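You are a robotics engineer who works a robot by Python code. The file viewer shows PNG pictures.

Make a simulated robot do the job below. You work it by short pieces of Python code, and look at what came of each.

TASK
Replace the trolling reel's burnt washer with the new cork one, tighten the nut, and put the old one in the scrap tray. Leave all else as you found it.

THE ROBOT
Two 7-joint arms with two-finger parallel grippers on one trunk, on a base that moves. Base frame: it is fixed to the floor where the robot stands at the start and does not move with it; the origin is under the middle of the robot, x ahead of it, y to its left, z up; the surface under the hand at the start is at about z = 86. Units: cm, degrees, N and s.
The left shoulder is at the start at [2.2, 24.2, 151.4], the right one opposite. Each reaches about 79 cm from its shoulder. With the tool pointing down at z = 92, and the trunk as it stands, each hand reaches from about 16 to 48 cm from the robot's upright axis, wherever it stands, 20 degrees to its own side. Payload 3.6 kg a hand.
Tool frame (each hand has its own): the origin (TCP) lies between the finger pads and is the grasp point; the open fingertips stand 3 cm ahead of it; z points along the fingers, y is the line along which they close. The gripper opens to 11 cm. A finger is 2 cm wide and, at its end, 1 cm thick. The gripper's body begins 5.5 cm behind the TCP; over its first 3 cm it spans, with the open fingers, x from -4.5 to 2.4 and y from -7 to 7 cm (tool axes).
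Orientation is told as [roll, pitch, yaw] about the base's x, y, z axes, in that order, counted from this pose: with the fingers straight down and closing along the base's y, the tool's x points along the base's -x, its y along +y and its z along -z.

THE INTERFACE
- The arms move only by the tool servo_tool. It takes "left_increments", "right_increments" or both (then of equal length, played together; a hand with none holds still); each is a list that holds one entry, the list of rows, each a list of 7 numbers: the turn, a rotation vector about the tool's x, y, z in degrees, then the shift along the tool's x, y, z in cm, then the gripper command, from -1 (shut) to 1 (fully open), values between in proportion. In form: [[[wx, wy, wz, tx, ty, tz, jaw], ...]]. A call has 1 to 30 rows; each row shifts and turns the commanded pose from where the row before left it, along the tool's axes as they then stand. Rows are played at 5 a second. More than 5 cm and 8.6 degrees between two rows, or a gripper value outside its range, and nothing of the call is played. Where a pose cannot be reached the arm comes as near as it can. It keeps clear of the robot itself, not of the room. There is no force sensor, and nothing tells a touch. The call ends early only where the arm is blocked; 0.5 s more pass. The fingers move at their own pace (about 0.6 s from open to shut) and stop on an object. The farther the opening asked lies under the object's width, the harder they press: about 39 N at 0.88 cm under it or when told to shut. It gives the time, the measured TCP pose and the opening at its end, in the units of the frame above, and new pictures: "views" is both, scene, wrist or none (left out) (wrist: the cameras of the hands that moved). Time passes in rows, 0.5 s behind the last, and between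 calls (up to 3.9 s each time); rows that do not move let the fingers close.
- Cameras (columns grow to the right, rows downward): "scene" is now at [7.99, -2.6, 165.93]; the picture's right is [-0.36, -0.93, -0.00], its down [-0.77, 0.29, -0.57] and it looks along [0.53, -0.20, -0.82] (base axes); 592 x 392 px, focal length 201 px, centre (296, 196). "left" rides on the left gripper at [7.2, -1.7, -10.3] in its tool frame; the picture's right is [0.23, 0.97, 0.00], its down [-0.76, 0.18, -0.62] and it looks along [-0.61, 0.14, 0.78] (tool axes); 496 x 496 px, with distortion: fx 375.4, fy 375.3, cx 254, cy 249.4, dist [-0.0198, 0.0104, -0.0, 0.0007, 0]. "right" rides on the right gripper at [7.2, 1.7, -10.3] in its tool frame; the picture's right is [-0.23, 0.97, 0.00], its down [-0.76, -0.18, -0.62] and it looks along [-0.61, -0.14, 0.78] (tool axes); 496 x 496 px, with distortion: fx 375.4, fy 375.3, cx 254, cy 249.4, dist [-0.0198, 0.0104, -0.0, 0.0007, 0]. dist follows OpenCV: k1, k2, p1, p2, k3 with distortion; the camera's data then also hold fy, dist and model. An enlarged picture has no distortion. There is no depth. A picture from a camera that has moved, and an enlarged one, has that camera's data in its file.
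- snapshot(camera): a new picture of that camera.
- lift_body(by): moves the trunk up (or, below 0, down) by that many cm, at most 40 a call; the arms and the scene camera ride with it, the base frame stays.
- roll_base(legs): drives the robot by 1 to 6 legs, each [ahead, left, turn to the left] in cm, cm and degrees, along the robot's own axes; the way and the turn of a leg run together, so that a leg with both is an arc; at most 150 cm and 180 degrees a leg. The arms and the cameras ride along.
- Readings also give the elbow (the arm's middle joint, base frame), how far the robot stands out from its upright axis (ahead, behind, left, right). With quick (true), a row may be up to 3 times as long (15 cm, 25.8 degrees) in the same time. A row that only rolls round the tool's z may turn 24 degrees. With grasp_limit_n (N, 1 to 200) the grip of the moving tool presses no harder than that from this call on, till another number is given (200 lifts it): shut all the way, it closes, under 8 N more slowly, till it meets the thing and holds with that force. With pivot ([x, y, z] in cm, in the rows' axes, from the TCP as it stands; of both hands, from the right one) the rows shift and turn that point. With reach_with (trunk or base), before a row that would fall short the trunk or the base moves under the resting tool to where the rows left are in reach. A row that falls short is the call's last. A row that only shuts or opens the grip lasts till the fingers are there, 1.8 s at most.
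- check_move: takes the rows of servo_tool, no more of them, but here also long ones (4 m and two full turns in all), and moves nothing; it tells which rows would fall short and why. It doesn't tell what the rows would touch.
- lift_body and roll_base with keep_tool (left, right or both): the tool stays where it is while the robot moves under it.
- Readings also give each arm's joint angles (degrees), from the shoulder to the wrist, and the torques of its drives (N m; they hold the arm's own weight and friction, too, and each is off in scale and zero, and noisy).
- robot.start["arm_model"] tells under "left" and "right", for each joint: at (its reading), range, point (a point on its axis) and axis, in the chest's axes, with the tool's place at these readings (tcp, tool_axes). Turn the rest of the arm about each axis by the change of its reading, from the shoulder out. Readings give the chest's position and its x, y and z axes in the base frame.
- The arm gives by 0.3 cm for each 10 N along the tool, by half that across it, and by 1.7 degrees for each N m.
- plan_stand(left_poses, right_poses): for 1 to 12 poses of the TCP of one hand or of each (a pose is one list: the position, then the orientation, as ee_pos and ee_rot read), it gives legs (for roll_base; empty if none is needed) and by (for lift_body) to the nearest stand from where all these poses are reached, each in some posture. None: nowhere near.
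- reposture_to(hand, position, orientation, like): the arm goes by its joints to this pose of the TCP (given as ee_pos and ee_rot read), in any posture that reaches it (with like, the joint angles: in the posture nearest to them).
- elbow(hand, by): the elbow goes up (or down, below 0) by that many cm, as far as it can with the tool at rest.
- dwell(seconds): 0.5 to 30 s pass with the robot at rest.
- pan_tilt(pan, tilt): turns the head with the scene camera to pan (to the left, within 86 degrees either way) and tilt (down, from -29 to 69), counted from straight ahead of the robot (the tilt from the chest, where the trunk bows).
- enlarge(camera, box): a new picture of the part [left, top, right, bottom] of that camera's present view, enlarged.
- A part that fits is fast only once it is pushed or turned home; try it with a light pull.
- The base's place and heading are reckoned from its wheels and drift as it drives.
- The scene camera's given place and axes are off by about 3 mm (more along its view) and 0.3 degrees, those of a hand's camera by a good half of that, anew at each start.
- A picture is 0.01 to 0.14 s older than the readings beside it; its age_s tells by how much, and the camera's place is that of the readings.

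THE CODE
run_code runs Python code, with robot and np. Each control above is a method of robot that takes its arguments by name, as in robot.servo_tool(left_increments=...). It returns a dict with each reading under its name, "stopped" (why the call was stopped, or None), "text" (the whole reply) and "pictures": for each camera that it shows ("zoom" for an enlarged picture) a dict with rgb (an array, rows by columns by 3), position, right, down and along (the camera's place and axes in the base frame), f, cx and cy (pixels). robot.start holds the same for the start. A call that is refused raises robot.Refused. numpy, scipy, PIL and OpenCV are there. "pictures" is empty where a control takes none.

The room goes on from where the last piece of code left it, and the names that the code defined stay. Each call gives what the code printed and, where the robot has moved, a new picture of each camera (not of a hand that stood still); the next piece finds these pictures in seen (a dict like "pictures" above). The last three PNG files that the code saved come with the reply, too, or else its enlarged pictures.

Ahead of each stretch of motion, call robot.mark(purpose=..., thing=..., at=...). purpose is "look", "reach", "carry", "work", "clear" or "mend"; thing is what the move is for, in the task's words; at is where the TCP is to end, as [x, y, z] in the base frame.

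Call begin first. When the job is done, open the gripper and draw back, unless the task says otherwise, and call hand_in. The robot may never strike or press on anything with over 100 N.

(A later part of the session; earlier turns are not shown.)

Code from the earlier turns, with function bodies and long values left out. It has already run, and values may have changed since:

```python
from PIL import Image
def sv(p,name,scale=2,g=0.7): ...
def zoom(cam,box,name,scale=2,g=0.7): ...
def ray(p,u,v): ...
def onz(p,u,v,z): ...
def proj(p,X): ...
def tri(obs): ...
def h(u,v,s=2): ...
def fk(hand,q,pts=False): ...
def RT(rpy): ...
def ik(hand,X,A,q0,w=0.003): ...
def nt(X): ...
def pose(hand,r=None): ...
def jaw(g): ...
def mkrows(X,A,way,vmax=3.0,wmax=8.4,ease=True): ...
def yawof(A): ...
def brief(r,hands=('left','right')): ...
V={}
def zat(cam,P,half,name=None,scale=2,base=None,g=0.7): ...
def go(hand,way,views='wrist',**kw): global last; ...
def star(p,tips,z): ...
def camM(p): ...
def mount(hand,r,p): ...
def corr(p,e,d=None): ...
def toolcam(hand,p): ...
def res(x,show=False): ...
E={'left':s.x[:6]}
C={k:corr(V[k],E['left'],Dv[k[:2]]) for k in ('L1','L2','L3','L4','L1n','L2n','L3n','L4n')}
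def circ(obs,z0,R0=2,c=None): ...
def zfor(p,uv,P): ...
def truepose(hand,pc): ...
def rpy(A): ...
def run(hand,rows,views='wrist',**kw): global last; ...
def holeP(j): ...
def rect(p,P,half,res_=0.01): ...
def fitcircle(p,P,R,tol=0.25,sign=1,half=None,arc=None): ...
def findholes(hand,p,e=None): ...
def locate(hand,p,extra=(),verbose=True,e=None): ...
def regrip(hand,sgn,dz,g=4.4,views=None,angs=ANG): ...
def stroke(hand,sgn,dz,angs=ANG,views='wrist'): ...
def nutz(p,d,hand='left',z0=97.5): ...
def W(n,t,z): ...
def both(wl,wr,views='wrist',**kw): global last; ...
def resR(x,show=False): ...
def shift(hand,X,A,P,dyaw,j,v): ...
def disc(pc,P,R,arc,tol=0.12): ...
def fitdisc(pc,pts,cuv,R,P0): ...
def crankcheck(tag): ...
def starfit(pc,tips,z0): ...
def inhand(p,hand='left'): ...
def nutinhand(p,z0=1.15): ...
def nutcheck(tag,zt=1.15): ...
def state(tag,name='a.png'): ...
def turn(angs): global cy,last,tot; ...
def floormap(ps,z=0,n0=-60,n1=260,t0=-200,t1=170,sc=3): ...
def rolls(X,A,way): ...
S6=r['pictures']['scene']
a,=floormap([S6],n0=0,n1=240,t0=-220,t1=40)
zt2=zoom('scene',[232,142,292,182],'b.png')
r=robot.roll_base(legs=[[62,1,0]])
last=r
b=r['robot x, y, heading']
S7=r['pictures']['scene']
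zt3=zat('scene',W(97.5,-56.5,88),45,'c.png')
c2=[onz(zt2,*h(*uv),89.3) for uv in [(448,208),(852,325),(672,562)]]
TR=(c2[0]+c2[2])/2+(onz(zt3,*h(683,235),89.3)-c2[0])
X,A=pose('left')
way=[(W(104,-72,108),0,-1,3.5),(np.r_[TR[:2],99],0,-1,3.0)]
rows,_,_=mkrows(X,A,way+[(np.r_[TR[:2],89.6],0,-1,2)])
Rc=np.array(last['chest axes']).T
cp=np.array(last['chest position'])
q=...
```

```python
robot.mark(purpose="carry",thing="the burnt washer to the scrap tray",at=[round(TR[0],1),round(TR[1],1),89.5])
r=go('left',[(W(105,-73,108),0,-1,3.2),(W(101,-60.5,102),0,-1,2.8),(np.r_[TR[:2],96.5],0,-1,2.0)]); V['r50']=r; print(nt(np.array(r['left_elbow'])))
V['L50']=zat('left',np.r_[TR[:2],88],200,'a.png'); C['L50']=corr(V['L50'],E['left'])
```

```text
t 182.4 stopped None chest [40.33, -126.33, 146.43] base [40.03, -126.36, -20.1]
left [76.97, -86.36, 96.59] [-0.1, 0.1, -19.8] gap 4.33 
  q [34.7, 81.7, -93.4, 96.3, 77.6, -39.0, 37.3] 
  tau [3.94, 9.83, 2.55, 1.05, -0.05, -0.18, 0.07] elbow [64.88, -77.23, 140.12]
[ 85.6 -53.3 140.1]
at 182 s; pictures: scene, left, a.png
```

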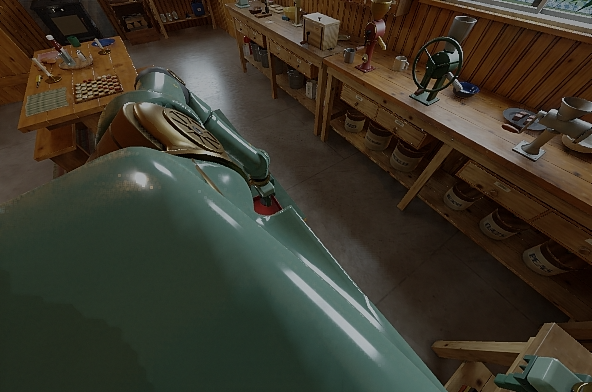

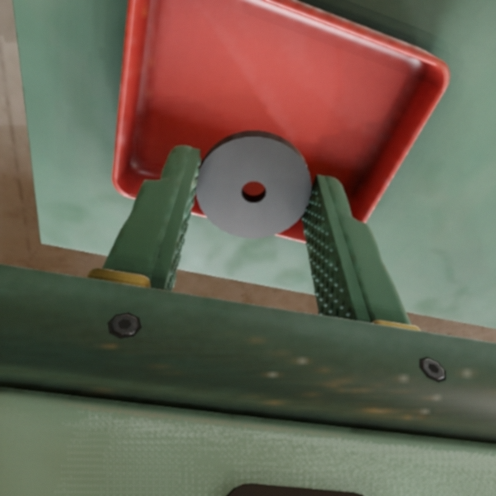

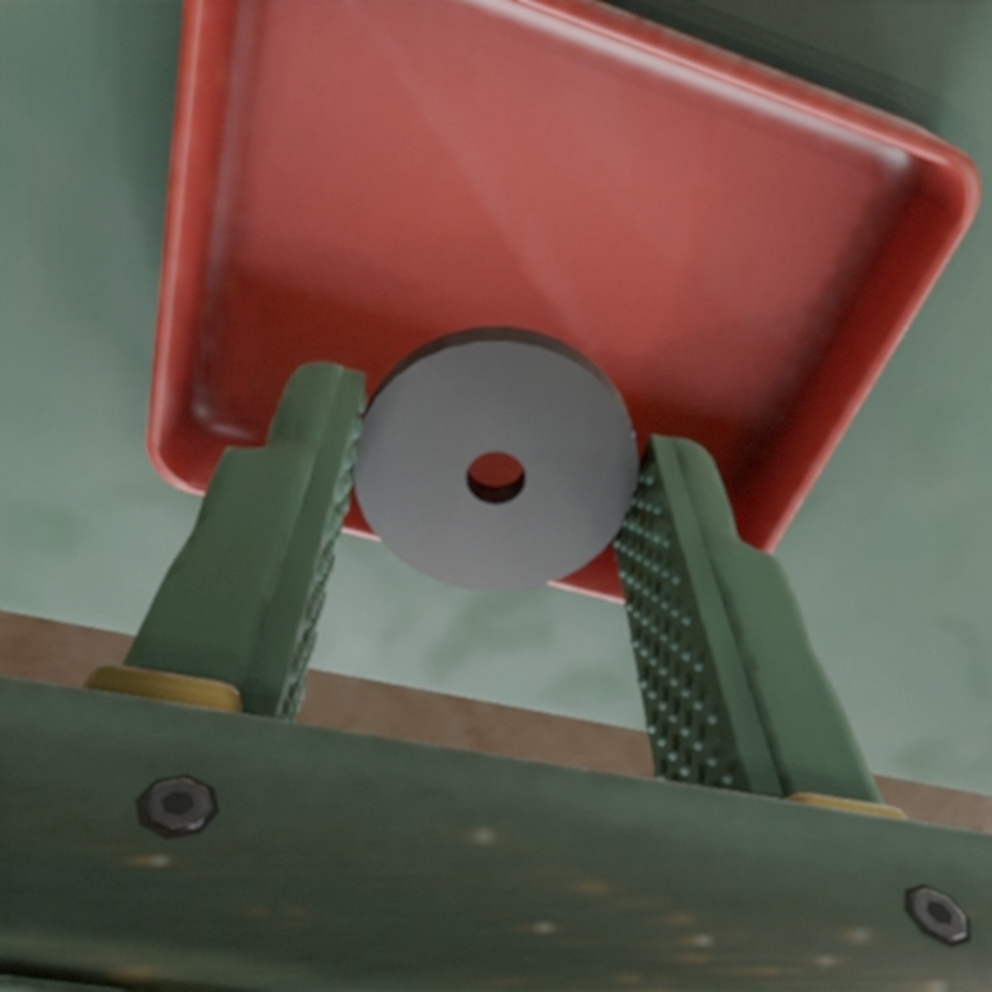

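```python
ca,cb=onz(C['L50'],*h(143,480),89),onz(C['L50'],*h(992,162),89); mid=(ca+cb)/2; print(nt(ca),nt(cb),nt(mid))
assert np.linalg.norm(mid[:2]-TR[:2])<2
r=go('left',[(np.r_[mid[:2],91.5],0,-1,1.8),(np.r_[mid[:2],89.9],0,-1,0.8),(np.r_[mid[:2],89.42],0,-1,0.25)],views=None)
robot.mark(purpose="clear",thing="the burnt washer in the scrap tray",at=list(np.r_[mid[:2]+[1.5,-0.5],103].round(1)))
rows=[[0,0,0,0,0,0,jaw(5.8)]]+[[0,0,0,0,0,-d,jaw(5.8)] for d in (1.0,2.0,2.6)]+[[0,0,0,0,0,-2.8,jaw(8)],[0,0,0,0,0,-2.8,1],[0,0,0,0,0,-2.0,1],[0,0,0,0,0,-1.0,1]]
r=run('left',rows); V['r51']=r
V['L51']=zat('left',np.r_[mid[:2],87],140,'a.png')
zat('scene',np.r_[mid[:2],87],30,'b.png');
```

```text
[104.4 -65.2  89. ] [ 95.  -50.5  89. ] [ 99.7 -57.9  89. ]
t 184.1 stopped None chest [40.45, -126.5, 146.14] base [40.03, -126.36, -20.1]
left [76.91, -85.95, 89.47] [0.2, -0.1, -19.8] gap 4.33 
  q [32.5, 70.6, -98.3, 80.8, 78.2, -29.6, 32.1] 
  tau [4.49, 7.64, 1.46, -0.49, -0.02, -0.18, 0.0] elbow [66.53, -80.11, 135.03]
t 186.4 stopped None chest [40.47, -126.47, 146.13] base [40.03, -126.36, -20.1]
left [76.76, -85.94, 103.39] [0.0, 0.0, -19.8] gap 10.98 
  q [39.5, 92.8, -91.1, 108.5, 83.0, -47.1, 37.2] 
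  tau [3.41, 9.22, 3.16, 1.07, -0.07, -0.13, 0.09] elbow [62.25, -75.39, 145.16]
at 186 s; pictures: scene, left, a.png, b.png
```

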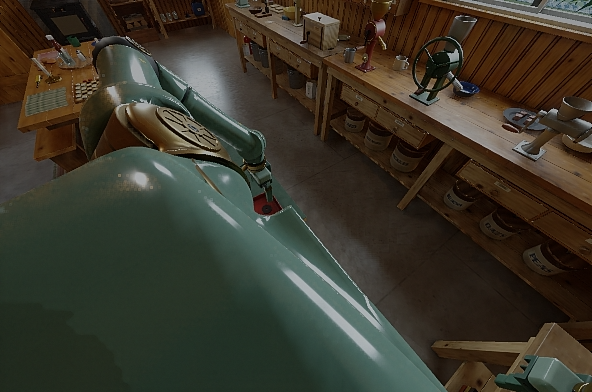

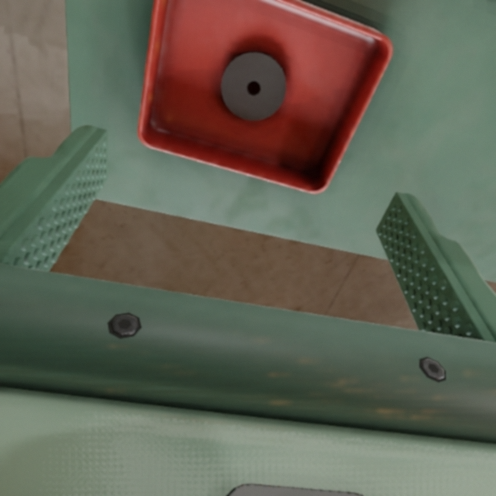

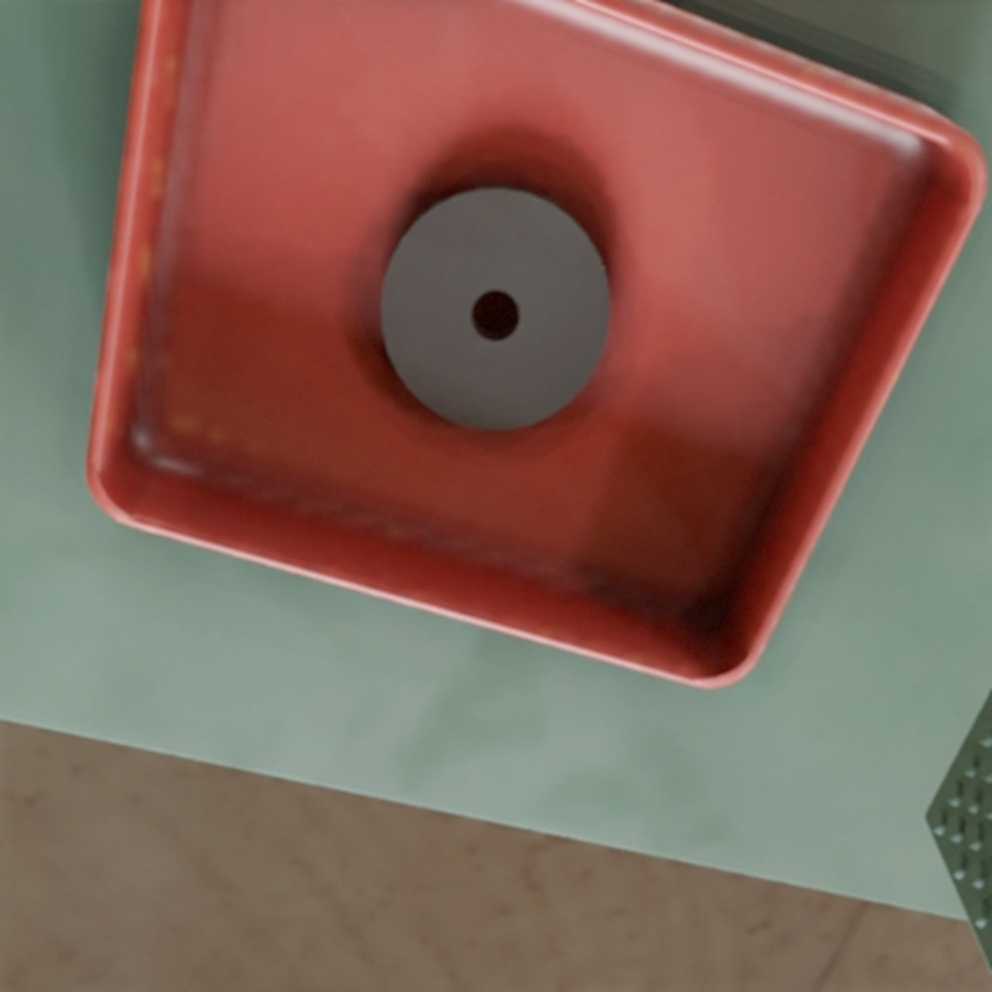

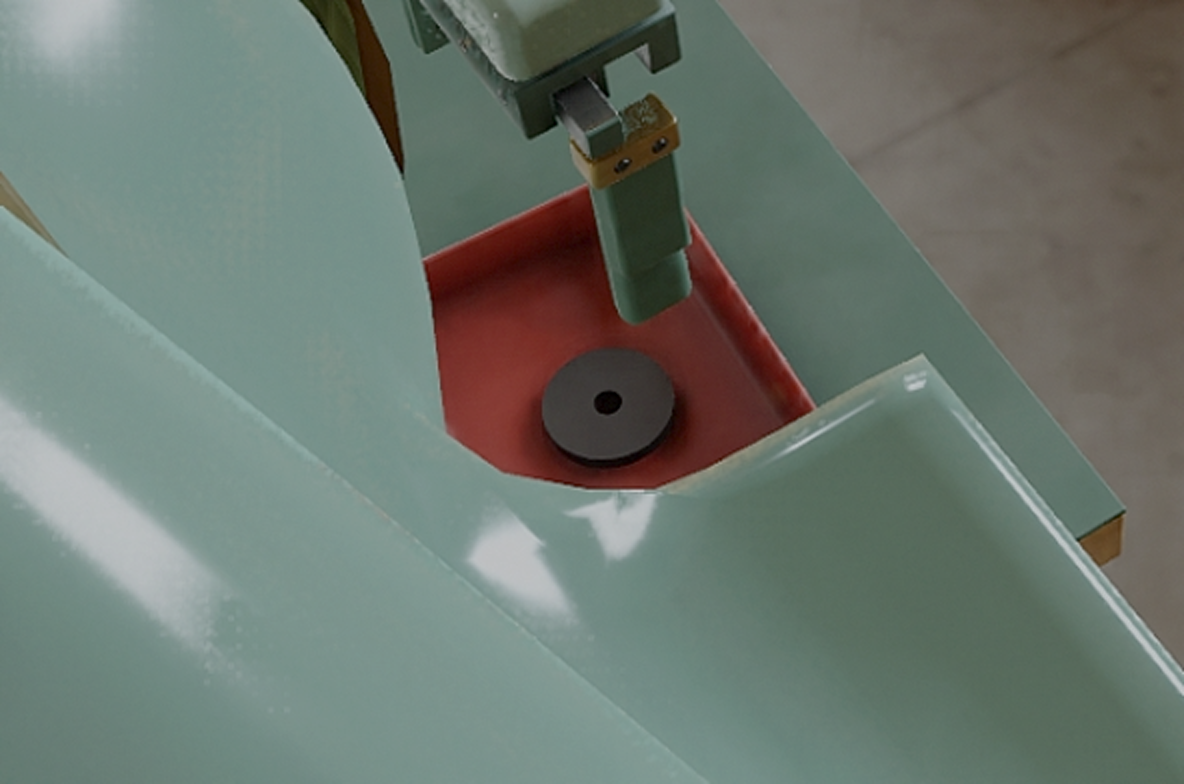

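Request:
hand_in()

```text
Handed in.
```

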